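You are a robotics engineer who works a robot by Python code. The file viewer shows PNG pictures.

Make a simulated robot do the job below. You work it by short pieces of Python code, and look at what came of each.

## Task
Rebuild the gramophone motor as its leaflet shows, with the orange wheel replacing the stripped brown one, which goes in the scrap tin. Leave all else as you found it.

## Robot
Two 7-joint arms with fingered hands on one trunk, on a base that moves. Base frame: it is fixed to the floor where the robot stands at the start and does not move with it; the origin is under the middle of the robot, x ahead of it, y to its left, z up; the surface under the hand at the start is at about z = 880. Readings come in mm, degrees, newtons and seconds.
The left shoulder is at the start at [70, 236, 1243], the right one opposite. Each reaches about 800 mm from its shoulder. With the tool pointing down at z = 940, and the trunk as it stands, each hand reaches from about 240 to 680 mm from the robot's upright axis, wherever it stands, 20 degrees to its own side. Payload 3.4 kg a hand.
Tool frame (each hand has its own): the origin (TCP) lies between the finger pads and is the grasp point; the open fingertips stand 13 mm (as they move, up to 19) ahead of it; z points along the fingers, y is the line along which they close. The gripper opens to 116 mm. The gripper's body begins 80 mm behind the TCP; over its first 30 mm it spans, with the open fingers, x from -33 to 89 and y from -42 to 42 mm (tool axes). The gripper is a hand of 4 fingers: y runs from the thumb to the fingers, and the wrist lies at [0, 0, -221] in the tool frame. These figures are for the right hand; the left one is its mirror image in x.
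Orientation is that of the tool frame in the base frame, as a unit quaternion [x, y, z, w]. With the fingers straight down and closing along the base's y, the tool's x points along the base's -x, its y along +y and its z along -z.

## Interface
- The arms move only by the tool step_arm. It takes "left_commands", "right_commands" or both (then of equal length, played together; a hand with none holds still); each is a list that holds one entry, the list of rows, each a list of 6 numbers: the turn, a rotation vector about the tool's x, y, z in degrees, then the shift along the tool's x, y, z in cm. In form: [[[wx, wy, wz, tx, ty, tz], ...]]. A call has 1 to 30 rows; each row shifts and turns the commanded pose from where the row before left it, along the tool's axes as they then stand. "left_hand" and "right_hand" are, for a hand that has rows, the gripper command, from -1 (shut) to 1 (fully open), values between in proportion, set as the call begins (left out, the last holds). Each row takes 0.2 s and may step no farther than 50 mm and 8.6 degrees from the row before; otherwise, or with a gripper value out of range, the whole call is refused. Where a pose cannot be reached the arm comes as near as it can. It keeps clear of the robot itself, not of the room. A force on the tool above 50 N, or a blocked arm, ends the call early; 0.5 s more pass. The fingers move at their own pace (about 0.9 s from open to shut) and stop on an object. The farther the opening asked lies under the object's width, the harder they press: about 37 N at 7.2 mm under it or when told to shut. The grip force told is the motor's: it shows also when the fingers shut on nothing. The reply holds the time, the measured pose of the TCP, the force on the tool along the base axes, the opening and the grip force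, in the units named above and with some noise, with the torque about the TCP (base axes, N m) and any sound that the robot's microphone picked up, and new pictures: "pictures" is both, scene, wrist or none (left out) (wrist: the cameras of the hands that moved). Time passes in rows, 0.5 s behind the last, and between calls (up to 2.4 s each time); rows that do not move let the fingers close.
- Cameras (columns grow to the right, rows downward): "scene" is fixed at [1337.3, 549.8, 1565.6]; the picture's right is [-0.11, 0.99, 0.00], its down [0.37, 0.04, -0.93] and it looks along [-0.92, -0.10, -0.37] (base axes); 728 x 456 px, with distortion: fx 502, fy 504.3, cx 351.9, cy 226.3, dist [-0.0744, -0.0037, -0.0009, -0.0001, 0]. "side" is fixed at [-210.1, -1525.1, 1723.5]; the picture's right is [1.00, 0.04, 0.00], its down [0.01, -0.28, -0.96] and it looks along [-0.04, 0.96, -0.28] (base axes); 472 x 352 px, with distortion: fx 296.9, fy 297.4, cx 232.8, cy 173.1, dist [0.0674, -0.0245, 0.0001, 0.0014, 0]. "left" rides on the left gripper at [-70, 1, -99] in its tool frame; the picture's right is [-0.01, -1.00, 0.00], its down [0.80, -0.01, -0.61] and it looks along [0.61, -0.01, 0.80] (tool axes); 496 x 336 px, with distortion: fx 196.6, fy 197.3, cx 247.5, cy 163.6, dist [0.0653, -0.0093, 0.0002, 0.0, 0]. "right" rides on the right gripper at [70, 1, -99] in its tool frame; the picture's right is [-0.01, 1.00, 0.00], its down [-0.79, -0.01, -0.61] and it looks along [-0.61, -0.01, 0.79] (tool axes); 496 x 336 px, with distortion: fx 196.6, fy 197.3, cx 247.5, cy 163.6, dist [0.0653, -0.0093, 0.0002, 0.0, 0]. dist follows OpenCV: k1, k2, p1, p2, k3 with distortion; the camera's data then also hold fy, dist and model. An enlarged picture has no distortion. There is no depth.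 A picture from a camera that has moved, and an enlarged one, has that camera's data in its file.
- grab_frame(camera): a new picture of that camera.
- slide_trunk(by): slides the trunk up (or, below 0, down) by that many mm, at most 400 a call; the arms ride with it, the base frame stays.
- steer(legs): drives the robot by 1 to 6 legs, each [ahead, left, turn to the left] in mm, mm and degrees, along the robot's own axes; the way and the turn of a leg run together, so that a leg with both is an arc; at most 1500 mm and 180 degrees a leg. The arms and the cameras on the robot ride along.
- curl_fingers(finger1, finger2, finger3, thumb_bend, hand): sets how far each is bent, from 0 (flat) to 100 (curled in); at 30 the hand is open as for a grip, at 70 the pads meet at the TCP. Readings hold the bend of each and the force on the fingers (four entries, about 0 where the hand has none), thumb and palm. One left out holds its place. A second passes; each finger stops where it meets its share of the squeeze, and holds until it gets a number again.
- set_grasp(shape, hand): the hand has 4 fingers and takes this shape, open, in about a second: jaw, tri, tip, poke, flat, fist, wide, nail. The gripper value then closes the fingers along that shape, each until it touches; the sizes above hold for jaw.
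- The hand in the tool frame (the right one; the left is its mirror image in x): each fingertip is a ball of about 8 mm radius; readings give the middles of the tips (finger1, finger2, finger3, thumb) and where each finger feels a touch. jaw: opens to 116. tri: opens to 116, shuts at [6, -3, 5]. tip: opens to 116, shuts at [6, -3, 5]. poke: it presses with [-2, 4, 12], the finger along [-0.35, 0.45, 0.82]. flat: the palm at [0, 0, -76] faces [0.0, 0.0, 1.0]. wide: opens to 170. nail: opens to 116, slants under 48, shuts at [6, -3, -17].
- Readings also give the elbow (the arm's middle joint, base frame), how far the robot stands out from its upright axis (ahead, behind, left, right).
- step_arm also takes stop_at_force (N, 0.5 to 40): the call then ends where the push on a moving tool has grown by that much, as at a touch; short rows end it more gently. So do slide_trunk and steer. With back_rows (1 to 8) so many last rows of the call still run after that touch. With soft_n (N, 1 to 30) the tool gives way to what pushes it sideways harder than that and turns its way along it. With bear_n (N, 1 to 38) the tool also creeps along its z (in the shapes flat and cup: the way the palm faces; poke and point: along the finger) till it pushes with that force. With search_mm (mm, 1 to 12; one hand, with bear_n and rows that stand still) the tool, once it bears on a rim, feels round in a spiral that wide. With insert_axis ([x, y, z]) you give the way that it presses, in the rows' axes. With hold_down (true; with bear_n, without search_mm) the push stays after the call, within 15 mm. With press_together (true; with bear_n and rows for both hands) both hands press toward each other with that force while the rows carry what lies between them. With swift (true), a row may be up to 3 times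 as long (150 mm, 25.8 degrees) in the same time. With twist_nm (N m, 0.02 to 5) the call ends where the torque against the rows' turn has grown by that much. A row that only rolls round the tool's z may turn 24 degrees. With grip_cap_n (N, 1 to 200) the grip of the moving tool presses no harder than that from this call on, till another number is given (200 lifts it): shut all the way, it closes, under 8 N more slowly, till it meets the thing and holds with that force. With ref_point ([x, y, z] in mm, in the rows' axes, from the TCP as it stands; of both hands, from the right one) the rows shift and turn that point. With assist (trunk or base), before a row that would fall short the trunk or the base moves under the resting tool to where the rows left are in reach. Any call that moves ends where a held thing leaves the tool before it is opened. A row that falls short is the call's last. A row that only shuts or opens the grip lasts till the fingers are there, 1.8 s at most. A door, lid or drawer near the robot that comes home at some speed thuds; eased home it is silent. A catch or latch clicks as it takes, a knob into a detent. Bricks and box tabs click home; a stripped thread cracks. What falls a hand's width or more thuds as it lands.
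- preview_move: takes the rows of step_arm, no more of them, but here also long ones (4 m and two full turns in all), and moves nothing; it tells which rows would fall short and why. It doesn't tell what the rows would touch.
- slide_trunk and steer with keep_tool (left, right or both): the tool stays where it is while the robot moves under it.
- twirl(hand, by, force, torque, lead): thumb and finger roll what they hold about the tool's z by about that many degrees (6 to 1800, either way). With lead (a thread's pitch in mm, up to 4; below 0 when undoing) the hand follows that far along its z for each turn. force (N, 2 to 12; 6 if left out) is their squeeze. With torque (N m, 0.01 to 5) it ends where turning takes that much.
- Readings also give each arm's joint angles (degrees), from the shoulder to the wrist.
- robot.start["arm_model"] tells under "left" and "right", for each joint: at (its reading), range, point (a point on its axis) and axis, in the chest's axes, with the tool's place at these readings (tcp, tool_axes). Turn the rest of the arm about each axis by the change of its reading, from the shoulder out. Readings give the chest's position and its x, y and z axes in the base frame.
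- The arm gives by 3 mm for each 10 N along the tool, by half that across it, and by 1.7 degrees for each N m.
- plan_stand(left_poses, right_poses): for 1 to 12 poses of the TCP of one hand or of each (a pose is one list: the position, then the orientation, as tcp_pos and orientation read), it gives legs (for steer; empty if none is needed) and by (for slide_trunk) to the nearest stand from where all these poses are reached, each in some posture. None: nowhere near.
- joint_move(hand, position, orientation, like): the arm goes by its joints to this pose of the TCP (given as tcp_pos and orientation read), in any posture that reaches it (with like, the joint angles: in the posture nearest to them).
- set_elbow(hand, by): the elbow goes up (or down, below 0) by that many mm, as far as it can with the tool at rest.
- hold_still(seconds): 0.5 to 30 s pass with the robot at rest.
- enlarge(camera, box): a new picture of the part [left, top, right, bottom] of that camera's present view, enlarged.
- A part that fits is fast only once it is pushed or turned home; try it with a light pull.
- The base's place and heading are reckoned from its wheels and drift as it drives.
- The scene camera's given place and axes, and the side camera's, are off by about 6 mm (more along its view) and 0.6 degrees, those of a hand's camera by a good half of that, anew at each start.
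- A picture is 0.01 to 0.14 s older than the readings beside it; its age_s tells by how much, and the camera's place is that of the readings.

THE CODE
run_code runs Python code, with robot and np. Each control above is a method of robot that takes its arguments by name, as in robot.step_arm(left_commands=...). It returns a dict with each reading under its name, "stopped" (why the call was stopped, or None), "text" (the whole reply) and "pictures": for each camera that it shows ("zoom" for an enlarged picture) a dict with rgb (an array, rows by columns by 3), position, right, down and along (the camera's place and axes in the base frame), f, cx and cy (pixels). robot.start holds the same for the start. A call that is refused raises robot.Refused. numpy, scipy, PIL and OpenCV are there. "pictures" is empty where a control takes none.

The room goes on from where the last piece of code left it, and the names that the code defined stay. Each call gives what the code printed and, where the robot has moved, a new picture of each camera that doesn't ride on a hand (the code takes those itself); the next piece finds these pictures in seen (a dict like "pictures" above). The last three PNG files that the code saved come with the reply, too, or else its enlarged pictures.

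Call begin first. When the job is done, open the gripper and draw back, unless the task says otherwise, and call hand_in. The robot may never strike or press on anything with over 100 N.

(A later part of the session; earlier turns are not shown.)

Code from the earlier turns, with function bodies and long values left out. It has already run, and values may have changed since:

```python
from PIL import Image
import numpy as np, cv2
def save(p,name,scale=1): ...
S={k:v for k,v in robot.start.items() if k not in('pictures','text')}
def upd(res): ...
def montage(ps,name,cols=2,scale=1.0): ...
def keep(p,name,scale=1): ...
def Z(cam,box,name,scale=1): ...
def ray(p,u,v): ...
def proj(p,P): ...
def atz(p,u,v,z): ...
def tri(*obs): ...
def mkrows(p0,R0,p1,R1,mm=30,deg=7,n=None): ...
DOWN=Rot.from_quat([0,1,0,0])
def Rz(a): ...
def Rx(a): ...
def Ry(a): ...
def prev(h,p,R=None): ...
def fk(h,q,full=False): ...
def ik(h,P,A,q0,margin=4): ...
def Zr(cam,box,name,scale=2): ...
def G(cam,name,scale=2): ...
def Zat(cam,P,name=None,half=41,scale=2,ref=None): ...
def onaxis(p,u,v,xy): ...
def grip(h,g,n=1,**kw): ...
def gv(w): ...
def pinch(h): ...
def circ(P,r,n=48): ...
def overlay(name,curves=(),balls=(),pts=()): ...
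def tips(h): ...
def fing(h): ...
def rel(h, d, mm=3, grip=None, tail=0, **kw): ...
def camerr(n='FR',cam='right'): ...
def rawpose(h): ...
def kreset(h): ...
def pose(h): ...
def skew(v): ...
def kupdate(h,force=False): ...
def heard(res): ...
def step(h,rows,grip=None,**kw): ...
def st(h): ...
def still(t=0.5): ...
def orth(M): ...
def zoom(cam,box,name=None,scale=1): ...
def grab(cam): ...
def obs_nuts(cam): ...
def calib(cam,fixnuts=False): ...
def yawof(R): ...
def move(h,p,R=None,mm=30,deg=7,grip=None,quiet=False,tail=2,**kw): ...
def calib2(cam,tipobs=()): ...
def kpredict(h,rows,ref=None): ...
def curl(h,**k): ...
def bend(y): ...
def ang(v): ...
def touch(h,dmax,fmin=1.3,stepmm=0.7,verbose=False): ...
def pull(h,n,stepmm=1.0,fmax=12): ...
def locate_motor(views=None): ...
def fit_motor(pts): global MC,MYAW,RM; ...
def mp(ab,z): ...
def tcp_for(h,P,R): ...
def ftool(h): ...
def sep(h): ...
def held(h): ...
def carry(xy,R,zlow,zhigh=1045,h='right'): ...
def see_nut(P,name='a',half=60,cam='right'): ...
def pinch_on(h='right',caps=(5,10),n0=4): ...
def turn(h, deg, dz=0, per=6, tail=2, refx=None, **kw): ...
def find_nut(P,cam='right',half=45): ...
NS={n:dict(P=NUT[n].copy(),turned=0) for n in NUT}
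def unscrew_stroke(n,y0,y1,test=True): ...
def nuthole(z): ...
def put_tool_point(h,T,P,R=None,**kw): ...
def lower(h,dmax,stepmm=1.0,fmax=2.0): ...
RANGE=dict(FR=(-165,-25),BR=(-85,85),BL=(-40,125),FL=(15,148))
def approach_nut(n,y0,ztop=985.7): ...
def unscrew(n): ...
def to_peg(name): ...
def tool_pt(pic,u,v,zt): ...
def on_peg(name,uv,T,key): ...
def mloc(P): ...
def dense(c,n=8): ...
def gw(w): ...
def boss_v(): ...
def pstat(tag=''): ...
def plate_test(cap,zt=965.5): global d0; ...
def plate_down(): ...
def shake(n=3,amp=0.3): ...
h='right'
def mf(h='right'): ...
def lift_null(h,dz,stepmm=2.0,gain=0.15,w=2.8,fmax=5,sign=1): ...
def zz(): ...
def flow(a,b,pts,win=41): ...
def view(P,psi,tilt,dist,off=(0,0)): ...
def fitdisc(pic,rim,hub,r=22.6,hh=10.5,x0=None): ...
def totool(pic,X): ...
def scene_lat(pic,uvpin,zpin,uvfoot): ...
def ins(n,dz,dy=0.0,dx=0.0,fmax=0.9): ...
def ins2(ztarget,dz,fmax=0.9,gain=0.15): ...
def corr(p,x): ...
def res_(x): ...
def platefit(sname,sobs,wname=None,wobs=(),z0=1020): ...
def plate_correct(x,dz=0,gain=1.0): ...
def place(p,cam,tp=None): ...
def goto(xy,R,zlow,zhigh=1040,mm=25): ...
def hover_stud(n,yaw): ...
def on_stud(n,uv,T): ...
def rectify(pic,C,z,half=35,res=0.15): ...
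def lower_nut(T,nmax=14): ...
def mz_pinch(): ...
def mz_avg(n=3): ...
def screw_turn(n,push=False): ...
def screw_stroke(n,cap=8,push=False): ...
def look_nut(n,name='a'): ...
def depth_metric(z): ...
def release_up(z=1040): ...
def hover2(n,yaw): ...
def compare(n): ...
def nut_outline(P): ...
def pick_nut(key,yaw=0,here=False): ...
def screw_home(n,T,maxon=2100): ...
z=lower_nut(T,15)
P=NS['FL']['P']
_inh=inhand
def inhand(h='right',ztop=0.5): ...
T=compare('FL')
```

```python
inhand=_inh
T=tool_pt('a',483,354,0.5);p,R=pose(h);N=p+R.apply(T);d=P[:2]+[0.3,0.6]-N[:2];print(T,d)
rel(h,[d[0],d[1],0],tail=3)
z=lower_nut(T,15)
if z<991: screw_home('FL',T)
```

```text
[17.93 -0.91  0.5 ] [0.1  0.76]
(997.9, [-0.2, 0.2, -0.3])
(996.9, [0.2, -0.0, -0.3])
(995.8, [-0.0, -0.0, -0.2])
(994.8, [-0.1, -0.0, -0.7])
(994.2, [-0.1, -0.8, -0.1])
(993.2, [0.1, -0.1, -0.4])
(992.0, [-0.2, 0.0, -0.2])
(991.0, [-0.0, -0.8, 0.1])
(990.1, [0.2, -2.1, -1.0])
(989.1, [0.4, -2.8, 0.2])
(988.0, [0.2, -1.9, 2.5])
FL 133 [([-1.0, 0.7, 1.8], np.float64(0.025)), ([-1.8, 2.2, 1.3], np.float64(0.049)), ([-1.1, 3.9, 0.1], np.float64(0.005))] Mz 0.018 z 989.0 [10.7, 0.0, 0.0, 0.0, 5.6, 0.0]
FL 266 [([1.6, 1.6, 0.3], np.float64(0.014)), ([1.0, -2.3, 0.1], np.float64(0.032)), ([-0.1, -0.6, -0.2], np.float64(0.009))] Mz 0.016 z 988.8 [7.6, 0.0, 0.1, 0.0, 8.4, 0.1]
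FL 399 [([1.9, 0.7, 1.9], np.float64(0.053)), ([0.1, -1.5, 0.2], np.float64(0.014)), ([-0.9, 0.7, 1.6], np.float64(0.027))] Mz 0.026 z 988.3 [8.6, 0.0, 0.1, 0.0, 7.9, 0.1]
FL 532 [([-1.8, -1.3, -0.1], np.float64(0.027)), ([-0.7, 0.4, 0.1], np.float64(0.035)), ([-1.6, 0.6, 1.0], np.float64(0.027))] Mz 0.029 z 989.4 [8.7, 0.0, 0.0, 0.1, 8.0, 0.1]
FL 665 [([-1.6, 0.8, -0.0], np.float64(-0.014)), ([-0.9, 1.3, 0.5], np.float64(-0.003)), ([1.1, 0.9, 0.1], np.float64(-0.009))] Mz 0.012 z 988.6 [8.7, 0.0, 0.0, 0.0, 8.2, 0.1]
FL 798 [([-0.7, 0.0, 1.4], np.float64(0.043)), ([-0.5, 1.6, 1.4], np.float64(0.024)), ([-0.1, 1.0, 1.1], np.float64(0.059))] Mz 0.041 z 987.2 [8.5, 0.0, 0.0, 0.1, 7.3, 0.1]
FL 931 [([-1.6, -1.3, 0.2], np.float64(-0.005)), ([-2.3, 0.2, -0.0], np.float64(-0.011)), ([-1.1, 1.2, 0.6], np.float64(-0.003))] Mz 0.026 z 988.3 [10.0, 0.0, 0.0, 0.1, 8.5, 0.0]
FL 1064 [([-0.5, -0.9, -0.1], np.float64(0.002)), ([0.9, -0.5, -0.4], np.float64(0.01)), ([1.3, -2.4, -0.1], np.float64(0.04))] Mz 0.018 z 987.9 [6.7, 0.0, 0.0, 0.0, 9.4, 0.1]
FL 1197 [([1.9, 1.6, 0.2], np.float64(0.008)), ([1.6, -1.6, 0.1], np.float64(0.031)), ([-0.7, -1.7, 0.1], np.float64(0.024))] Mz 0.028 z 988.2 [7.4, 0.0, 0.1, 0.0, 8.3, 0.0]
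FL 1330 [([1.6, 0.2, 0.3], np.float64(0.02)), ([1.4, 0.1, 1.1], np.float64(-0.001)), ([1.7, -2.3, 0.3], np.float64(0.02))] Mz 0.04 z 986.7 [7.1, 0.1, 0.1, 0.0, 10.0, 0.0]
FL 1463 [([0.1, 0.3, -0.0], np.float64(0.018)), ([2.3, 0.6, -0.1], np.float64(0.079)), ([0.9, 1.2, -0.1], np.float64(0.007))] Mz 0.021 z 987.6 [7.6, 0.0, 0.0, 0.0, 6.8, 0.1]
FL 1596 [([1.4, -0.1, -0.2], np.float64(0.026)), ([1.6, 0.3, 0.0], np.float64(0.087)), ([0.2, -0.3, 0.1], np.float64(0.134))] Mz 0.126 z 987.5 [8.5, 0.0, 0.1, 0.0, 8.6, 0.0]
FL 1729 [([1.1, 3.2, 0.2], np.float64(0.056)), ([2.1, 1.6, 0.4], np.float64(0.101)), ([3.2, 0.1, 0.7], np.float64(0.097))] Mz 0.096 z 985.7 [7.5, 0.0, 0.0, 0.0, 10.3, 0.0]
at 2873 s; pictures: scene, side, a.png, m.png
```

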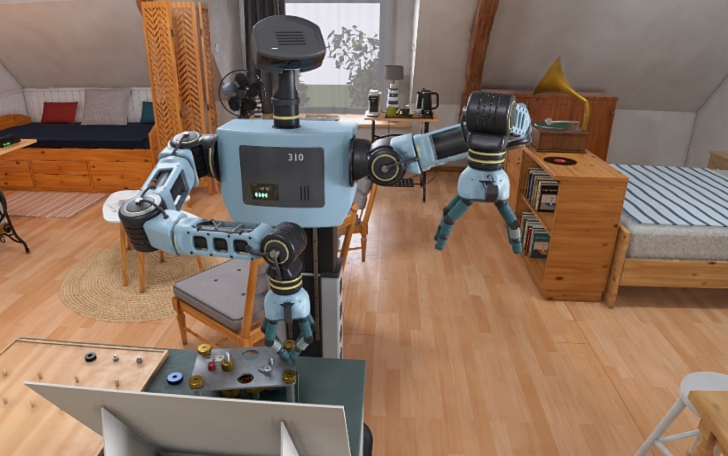

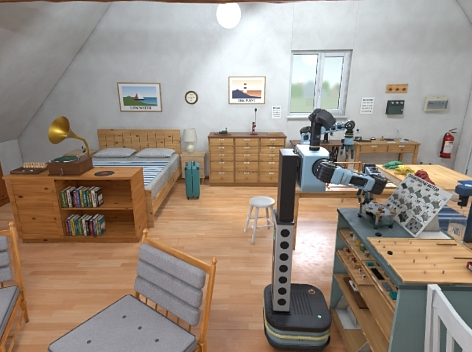

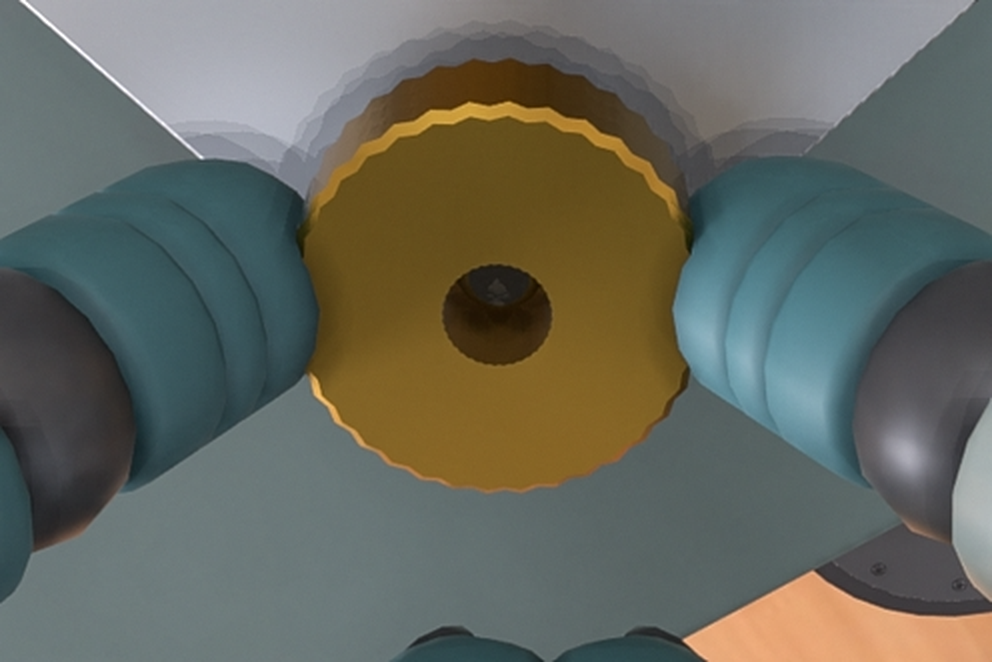

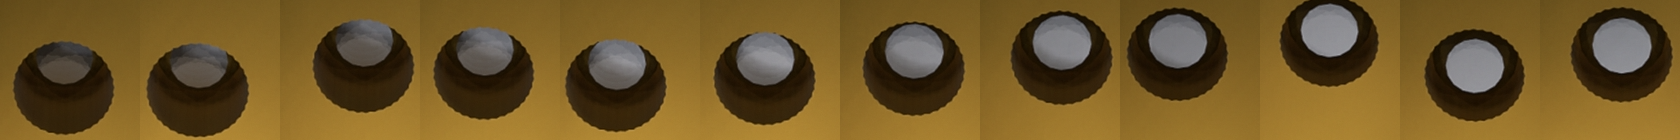

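```python
release_up()
p0,R0=pose(h)
move(h,[p0[0],p0[1],1050],R0,mm=15,tail=0,quiet=True,grip=gv(70))
p,R=view([546.6,95.8,890],0,30,170);print(p)
move(h,[p[0],p[1]-10,1050],DOWN,mm=25,tail=0,quiet=True)
move(h,[p[0],p[1]-20,990],R,mm=15,tail=4)
Zat(h,[546.6,95.8,890],'rb1',half=35,scale=1.5)
Image.open('ref_ratchet.png').save('b.png');Image.open('top0.png').save('c.png')
```

```text
[535.02  96.5  937.73]
right p=[535.98  77.01 989.04] (raw-[ 0.72  0.39 -0.74]) ypr=[-0.01 29.96  0.01] F=[0.61, -0.39, -0.43] M=[0.0, 0.02, -0.01] w=68.8 gf=0.1
at 2882 s; pictures: scene, side, rb1.png, b.png, c.png
```

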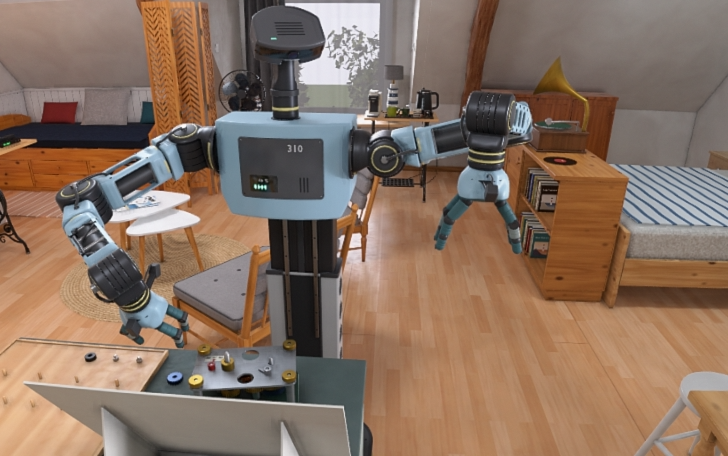

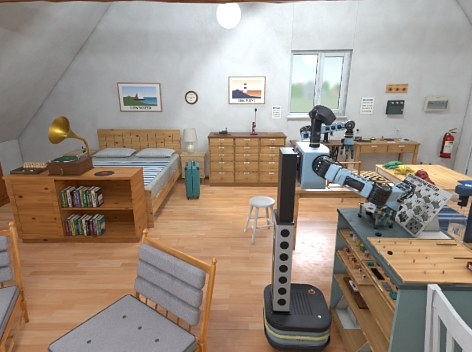

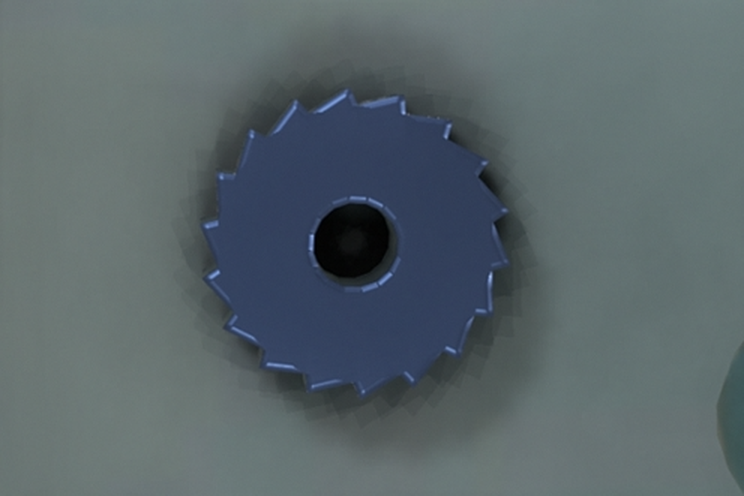

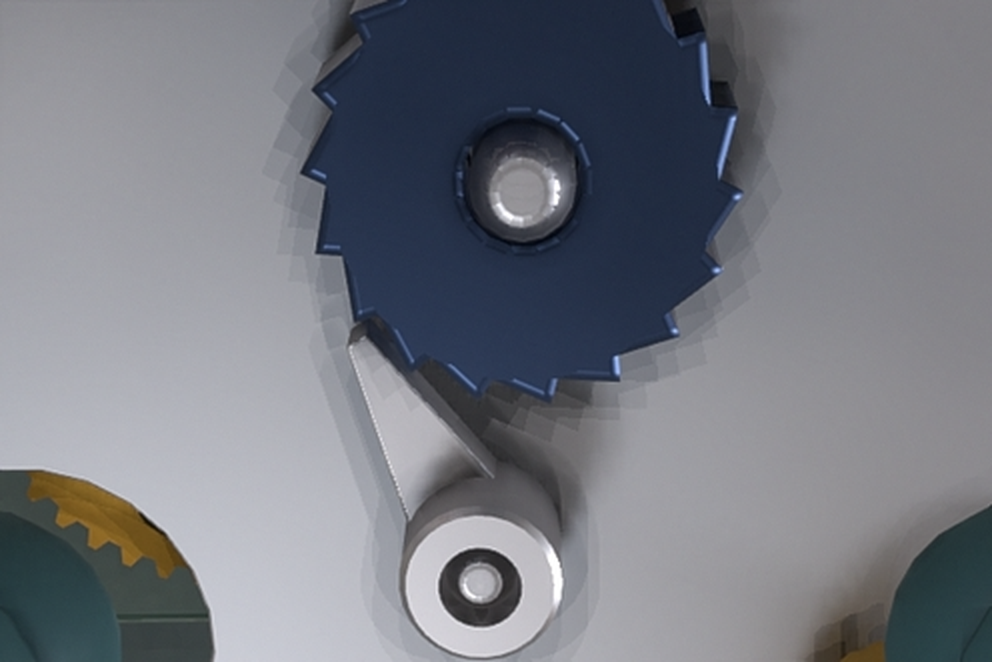

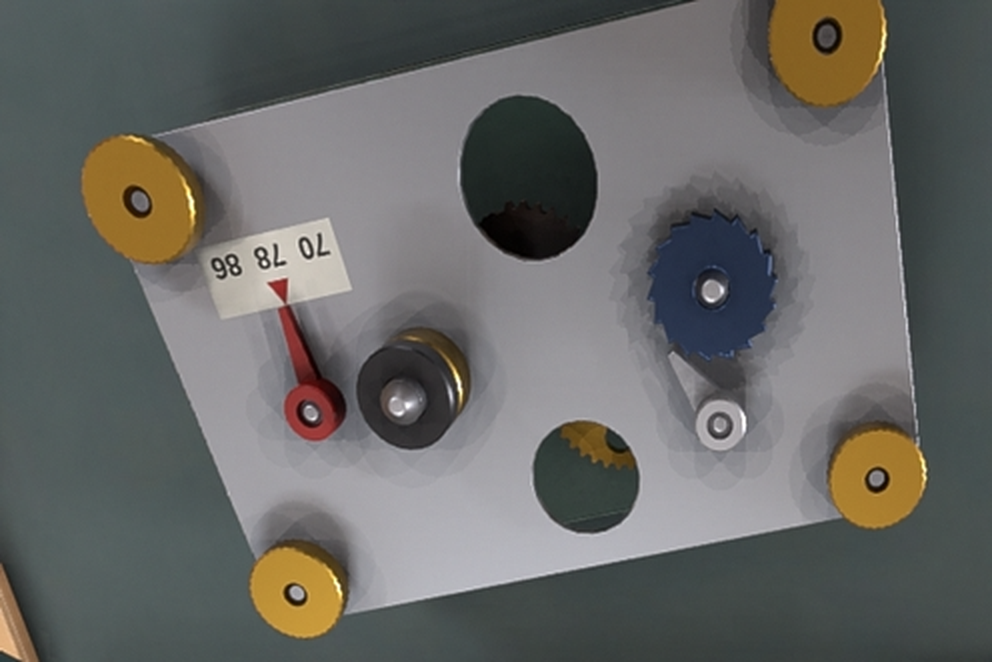

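```python
RB0=atz('rb1',355,243,890.2);print(RB0)
TPr=np.array([18.8,0,4.6])
for pit in (-45,-55,-60):
    R=Rz(0)*Ry(pit)*DOWN
    print(pit,prev(h,np.array([RB0[0],RB0[1],889])-R.apply(TPr),R).split('\n')[0])
print(S['chest position'],S['right_joint angles'])
G(h,'a',2)
```

```text
[545.84  94.06 890.2 ]
-45 every row is in reach
-55 every row is in reach
-60 every row is in reach
[135.8, 270.2, 1290.0] [68.6, 40.8, -79.7, 87.8, 96.2, -105.8, -41.2]
at 2882 s; pictures: scene, side, a.png
```

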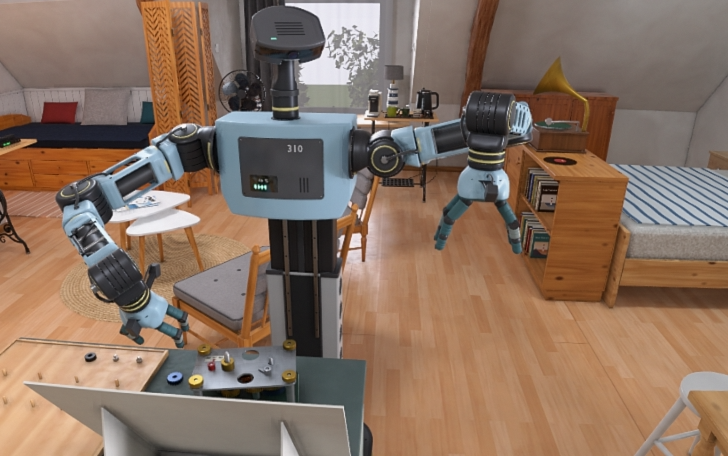

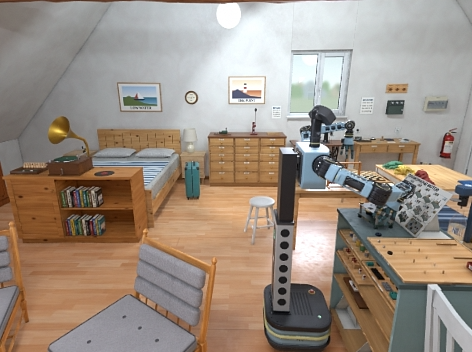

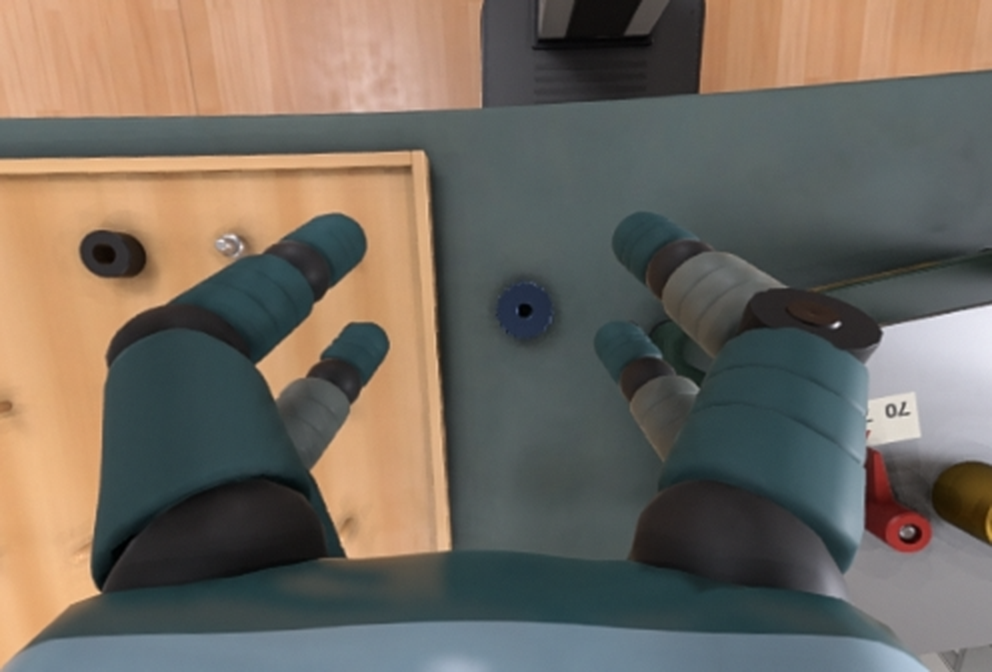

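```python
RF=Rz(0)*Ry(-55)*DOWN
grip(h,gv(41),1)
put_tool_point(h,TPr,[RB0[0],RB0[1],970],RF,mm=10,deg=6,tail=2)
put_tool_point(h,TPr,[RB0[0],RB0[1],915],RF,mm=6,tail=4,stop_at_force=4)
print(S['right_joint angles'],S['right_elbow'])
G(h,'a',2)
Zat('side',np.array([500,94,920]),'c',half=36,scale=2)
```

```text
right p=[552.63  93.84 989.19] (raw-[-0.13 -0.14  0.71]) ypr=[  0.07 -54.94  -0.  ] F=[0.54, -0.28, 0.8] M=[0.0, 0.02, 0.03] w=39.7 gf=0.0
right p=[553.4   94.56 932.64] (raw-[ 0.6   0.54 -0.44]) ypr=[ -0.02 -55.02   0.03] F=[0.33, -0.22, -0.26] M=[-0.01, 0.0, 0.01] w=39.7 gf=0.1
[45.2, 58.9, -100.0, 131.1, -18.9, -74.3, 10.8] [315.5, -186.2, 1171.9]
at 2890 s; pictures: scene, side, a.png, c.png
```

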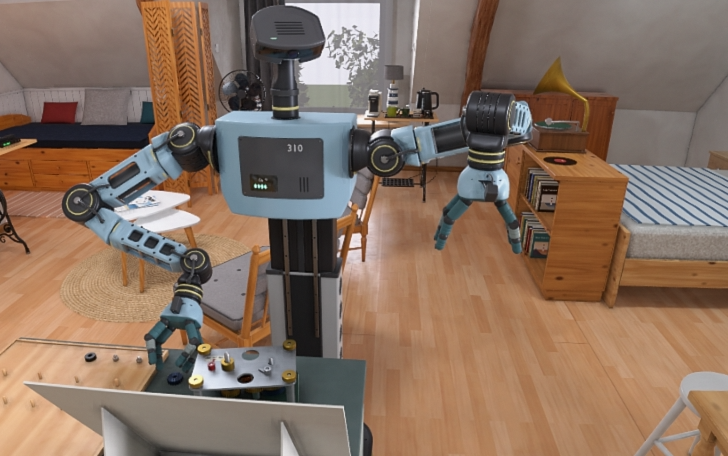

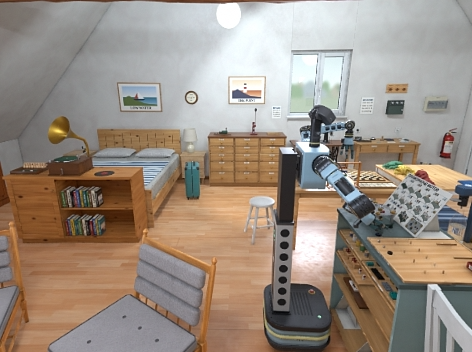

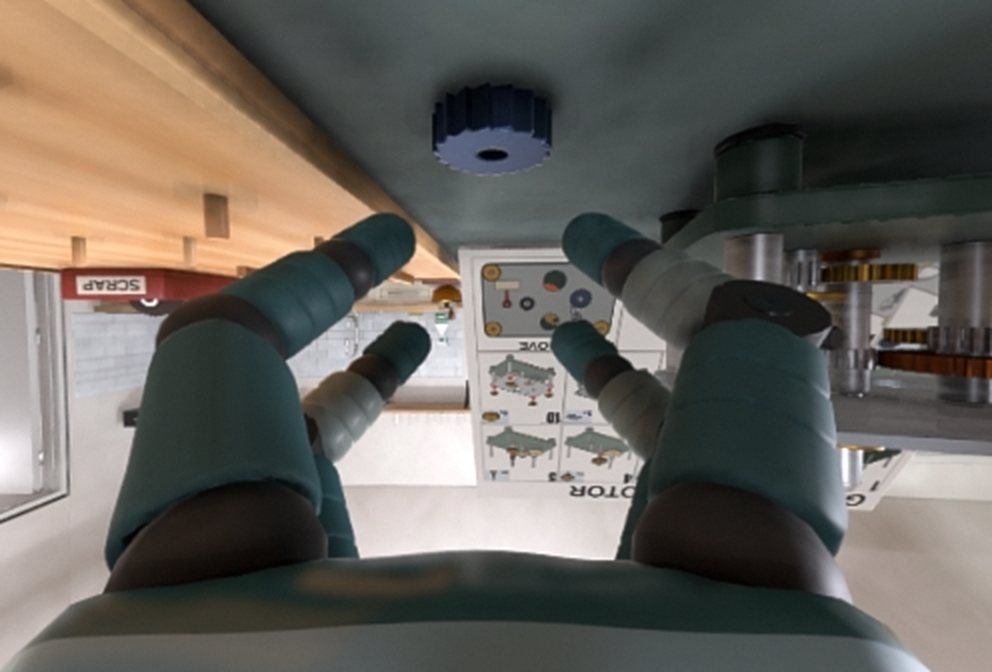

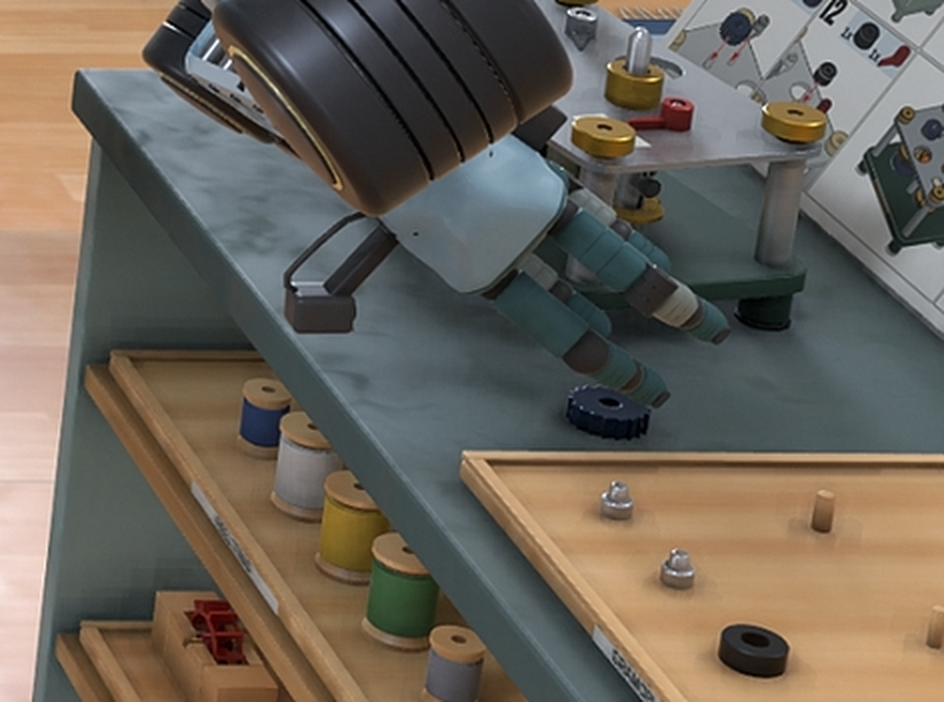

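```python
X,e=tri(('rb1',355,243),('a',492,154));print(X,e)
put_tool_point(h,TPr,[X[0],atz('a',492,154,X[2])[1],894],RF,mm=3,tail=4,stop_at_force=3)
touch(h,10,1.0,0.6,verbose=True)
print(pose(h)[0]+pose(h)[1].apply(TPr),fing(h))
Z(h,[180,75,310,163],'a',2)
```

```text
[545.79  94.76 891.23] [0.76, 0.76]
right p=[552.41  95.01 911.54] (raw-[-0.71 -0.91 -0.94]) ypr=[  0.04 -54.98  -0.05] F=[0.04, -0.15, 0.05] M=[0.02, 0.02, 0.01] w=39.7 gf=0.0
910.9 [-0.34, 0.27, -0.45]
909.9 [-0.02, 0.14, -0.16]
909.3 [0.2, 0.05, -0.21]
908.7 [0.24, 0.27, 0.09]
908.1 [0.41, 0.13, -0.32]
907.5 [-0.2, -0.18, 0.16]
906.9 [-0.26, 0.14, 0.0]
906.3 [0.17, -0.27, 2.09]
touch right p=[552.27  94.24 906.31] (raw-[ 0.23 -0.44  0.09]) ypr=[  0.08 -54.97  -0.1 ] F=[0.17, -0.27, 2.09] M=[0.02, -0.01, -0.05] w=40.7 gf=0.1
[545.25  94.23 888.27] ff=[1.1, 0.0, 0.0, 0.0, 0.1, 0.0] tips=[[18.5, 28.7, 4.6], [-18.4, 27.4, 5.4], [-18.2, -27.8, 5.2], [17.8, -27.6, 3.4]]
at 2900 s; pictures: scene, side, a.png
```

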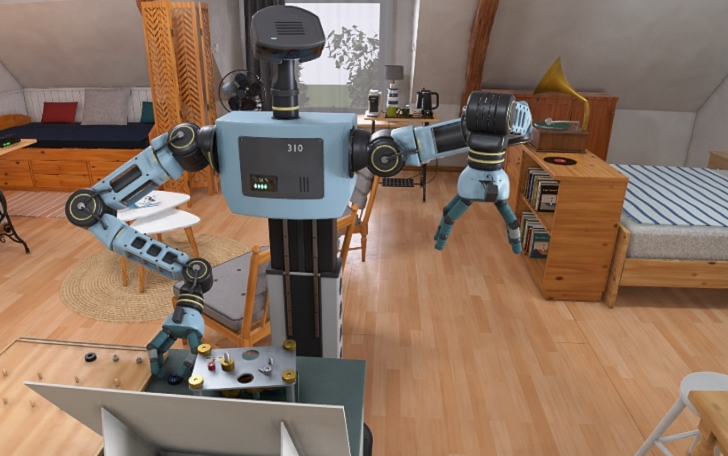

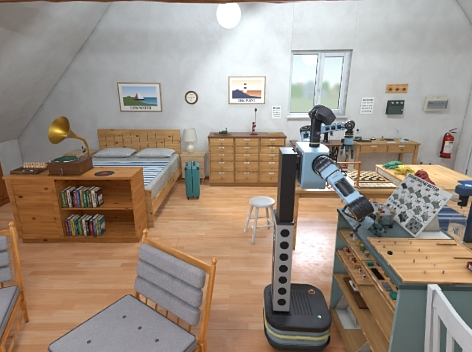

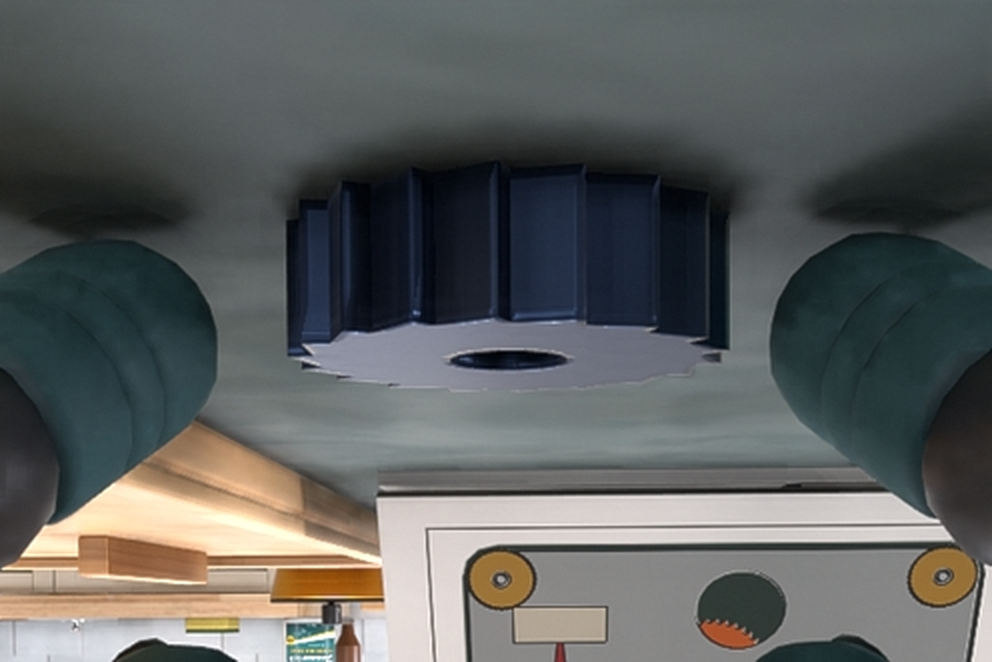

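```python
rel(h,[0.3,0.9,0.35],tail=3);print(st(h))
pinch_on(h,caps=(5,),n0=6)
print(st(h),fing(h))
Z(h,[180,75,310,163],'a',2)
def roll_about(E,deg,lift=0.0,per=2.5,tail=3):
    # turn the hand about the base-y axis through the point E
    p,R=pose(h);n=int(np.ceil(abs(deg)/per));rows=[]
    for i in range(1,n+1):
        D=Ry(deg*i/n);pn=np.array(E)+D.apply(p-np.array(E))+[0,0,lift*i/n];Rn=D*R
        if i==1: pp,Rp=p,R
        rows+=mkrows(pp,Rp,pn,Rn,50,8);pp,Rp=pn,Rn
    return step(h,rows+[[0]*6]*tail)
Pn=pose(h)[0]+pose(h)[1].apply(TPr);E1=np.array([Pn[0]+16,Pn[1],880.0])
roll_about(E1,12,lift=1.0);print(st(h),fing(h),S.get('right_touch'))
Z(h,[180,75,310,163],'b',2)
Zat('side',np.array([550,94,895]),'c',half=18,scale=2)
```

```text
right p=[552.6  95.1 906.9] (raw-[ 0.1 -0.2  1. ]) ypr=[  0.08 -54.97  -0.1 ] F=[-0.21, -0.05, 0.18] M=[-0.01, 0.02, -0.01] w=40.3 gf=0.1
pinch: Ftool [-0.27 -0.06 -0.3 ] gf 5.2 sep 42.3 [2.9, 0.0, 0.1, 0.0, 2.9, 0.0] [[18.0, 17.0, 3.1], None, None, [17.3, -12.5, 4.2]]
right p=[552.6  95.1 906.9] (raw-[ 0.  -0.3  0.7]) ypr=[  0.08 -54.97  -0.1 ] F=[-0.09, -0.06, 0.39] M=[0.02, -0.05, -0.04] w=18.2 gf=5.2 ff=[2.9, 0.0, 0.1, 0.0, 2.9, 0.0] tips=[[18.6, 23.0, 3.5], [-18.9, 6.1, 4.0], [-18.8, -5.1, 3.8], [18.0, -19.3, 3.8]]
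right p=[558.49  94.69 909.28] (raw-[ 0.41 -1.69  0.42]) ypr=[  0.13 -43.02  -0.13] F=[0.35, 0.08, -0.59] M=[0.05, -0.03, 0.01] w=18.3 gf=5.6 ff=[3.7, 0.1, 0.0, 0.1, 3.6, 0.0] tips=[[18.6, 23.0, 3.5], [-18.9, 6.1, 4.0], [-18.8, -5.1, 3.8], [18.0, -19.3, 3.8]] [[18.3, 17.1, 4.4], None, None, [18.3, -12.9, 3.7]]
at 2905 s; pictures: scene, side, a.png, b.png, c.png
```

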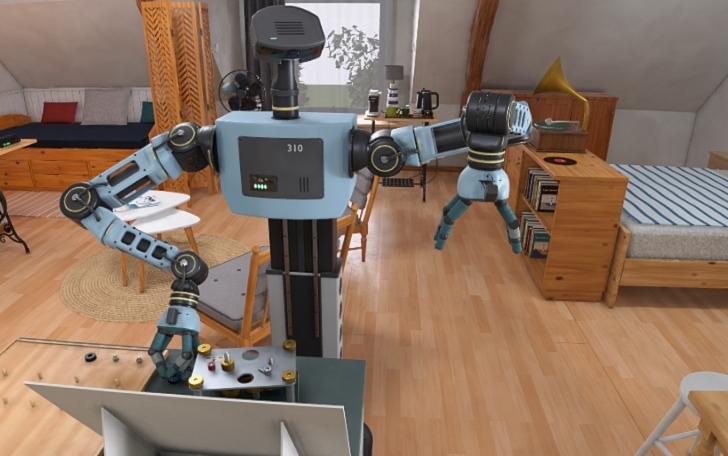

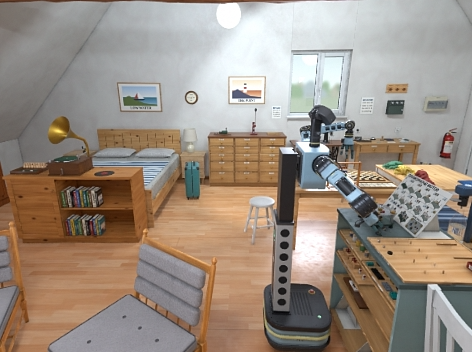

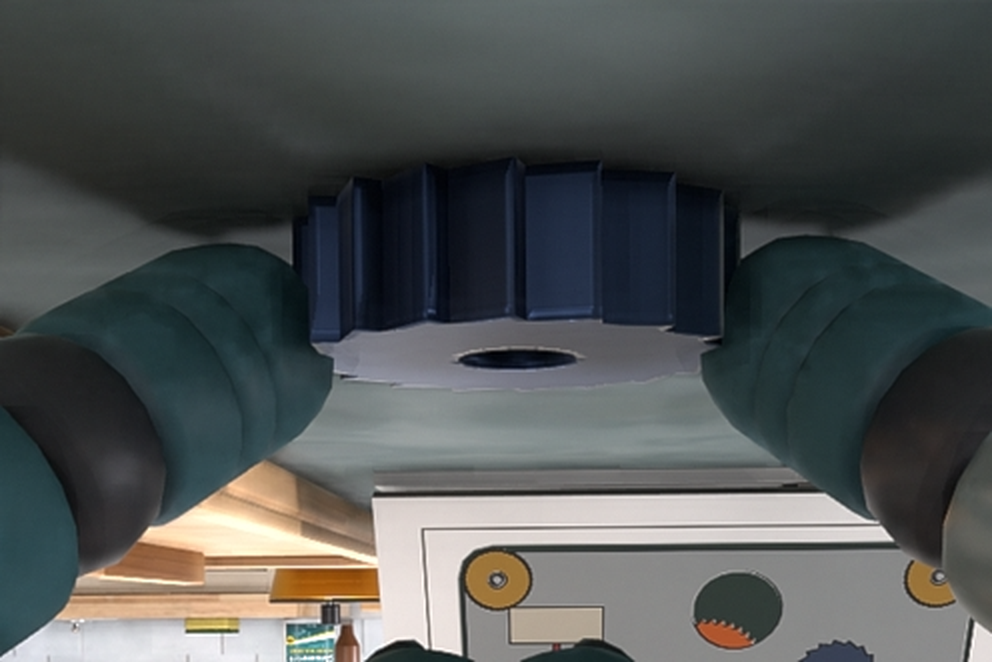

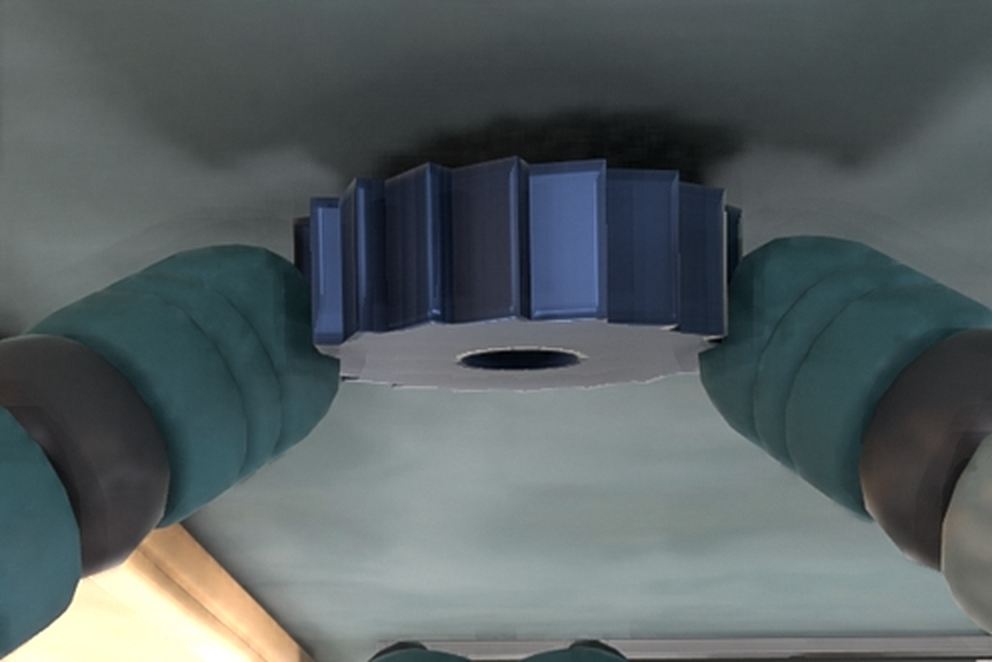

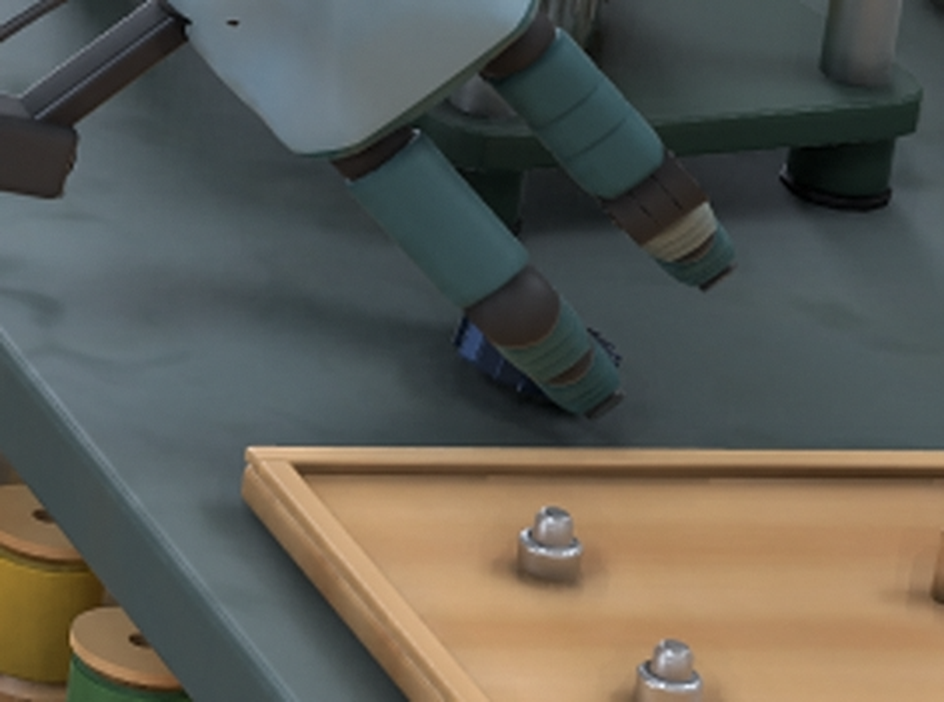

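```python
res=roll_about(E1+[0,0,1],26,lift=0.3);print(st(h),S['right_finger forces'])
res=roll_about(E1+[0,0,1.3],25,lift=0.0);print(st(h),S['right_finger forces'])
print(pose(h)[0]+pose(h)[1].apply(TPr))
Z(h,[180,75,310,163],'b',2)
Zat('side',np.array([560,94,895]),'c',half=18,scale=2)
```

```text
right p=[571.04  94.89 908.13] (raw-[-0.54  0.61  0.17]) ypr=[  0.13 -17.06  -0.04] F=[-0.24, 0.19, -0.56] M=[-0.01, -0.04, -0.01] w=18.3 gf=5.3 [3.6, 0.0, 0.0, 0.1, 3.6, 0.1]
right p=[581.31  94.6  901.37] (raw-[-0.51 -0.8  -0.67]) ypr=[0.12 7.94 0.03] F=[0.15, 0.07, -0.49] M=[0.02, 0.01, -0.03] w=18.3 gf=4.5 [3.5, 0.0, 0.0, 0.1, 3.5, 0.0]
[562.05  94.56 899.41]
at 2910 s; pictures: scene, side, b.png, c.png
```

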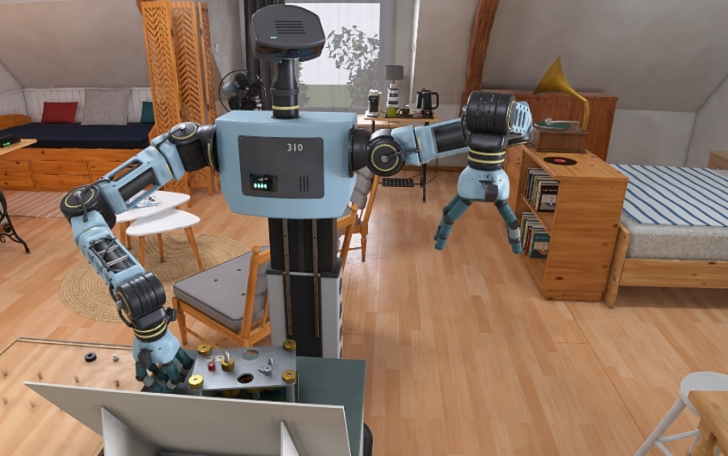

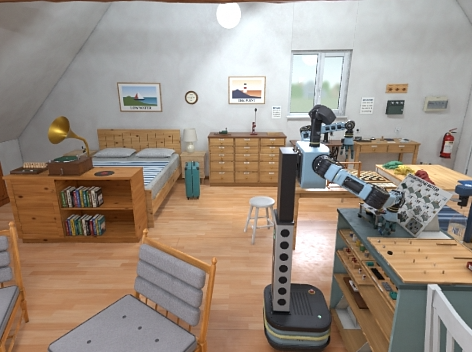

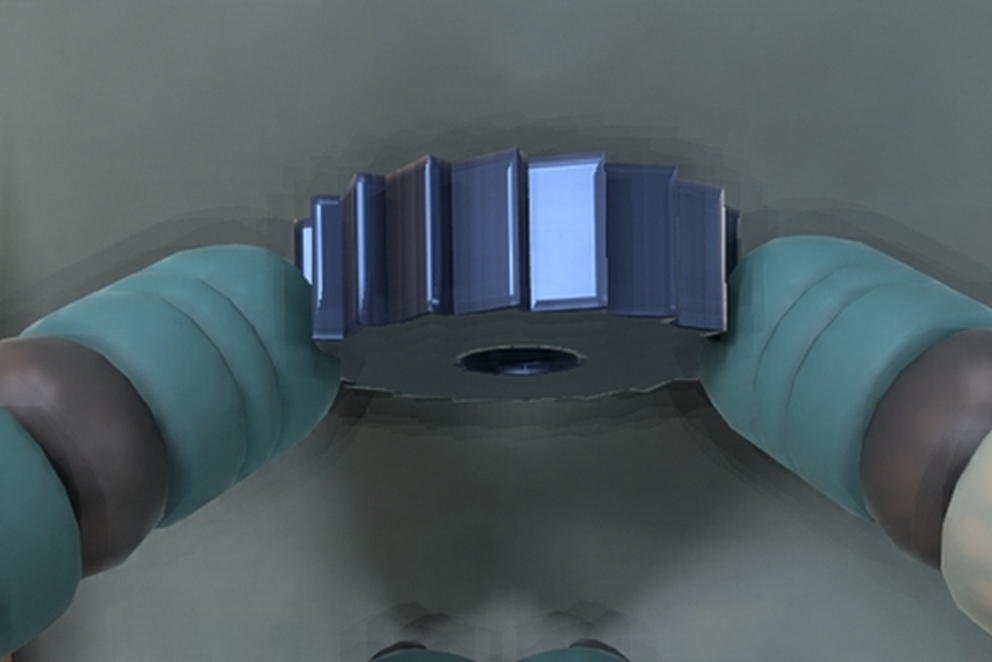

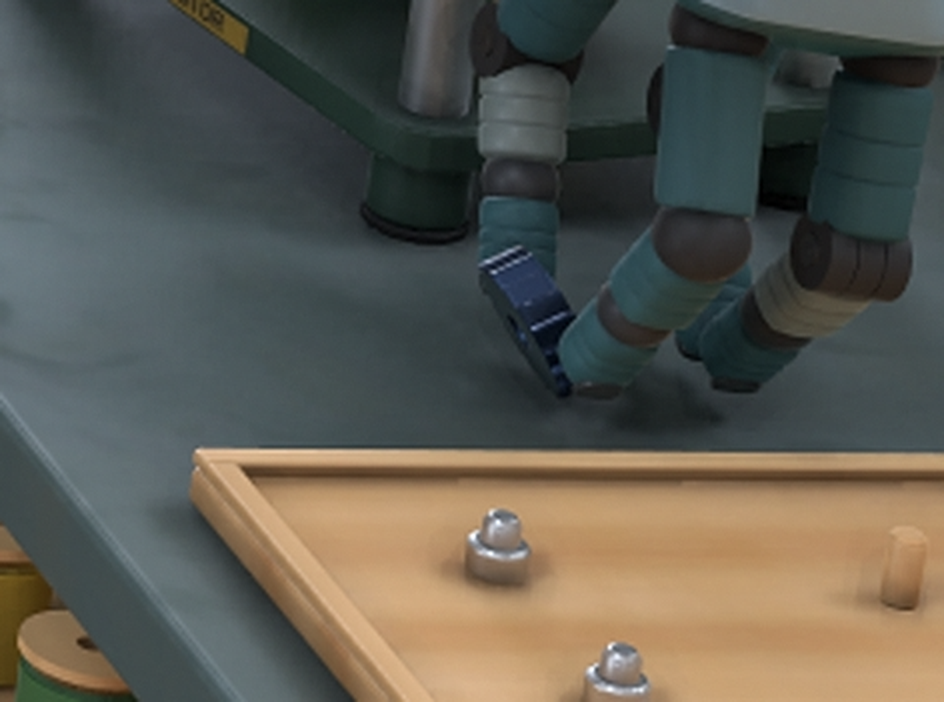

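```python
touch(h,4,0.4,0.5,verbose=True)
x0=(pose(h)[0]+pose(h)[1].apply(TPr)).copy();print(x0)
for i in range(7):
    f=mf();dx=1.25;s_=(i+0.5)*dx
    dz=-dx*s_/np.sqrt(18.2**2-s_**2)+np.clip((f[2]-0.9)*0.25,-0.35,0.35)
    rel(h,[dx,0,dz],tail=3);print((pose(h)[0]+pose(h)[1].apply(TPr)).round(1),mf(),S['right_finger forces'])
    if mf()[2]>2.5: break
Z(h,[180,75,310,163],'b',2)
Zat('side',np.array([560,94,895]),'c',half=18,scale=2)
```

```text
901.0 [-0.05, -0.47, -0.91]
900.5 [-0.22, -0.19, -0.17]
900.0 [0.07, -0.4, -0.08]
899.5 [0.04, -0.05, 0.28]
899.1 [-0.06, 0.33, 0.96]
touch right p=[581.51  94.7  899.11] (raw-[0.39 0.3  0.59]) ypr=[0.12 7.93 0.03] F=[-0.06, 0.33, 0.96] M=[0.02, 0.0, -0.01] w=18.2 gf=4.8
[562.25  94.66 897.15]
[563.4  94.8 897.6] [ 0.2  -0.4   0.71] [3.8, 0.0, 0.1, 0.0, 4.4, 0.0]
[564.7  94.9 897.5] [0.16 0.12 0.96] [4.0, 0.1, 0.0, 0.0, 4.2, 0.0]
[565.9  94.8 897.3] [0.   0.12 0.57] [4.0, 0.0, 0.0, 0.1, 4.0, 0.0]
[567.1  94.9 896.7] [0.2  0.28 1.91] [4.3, 0.0, 0.1, 0.1, 4.0, 0.0]
[568.4  95.  896.7] [-0.31 -0.59  1.14] [3.7, 0.0, 0.0, 0.1, 4.5, 0.0]
[569.7  95.1 896. ] [-0.19 -0.28  0.53] [3.8, 0.0, 0.0, 0.1, 4.3, 0.1]
[571.   95.2 895.2] [-0.29 -0.11  1.07] [4.1, 0.0, 0.0, 0.1, 4.1, 0.0]
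at 2921 s; pictures: scene, side, b.png, c.png
```

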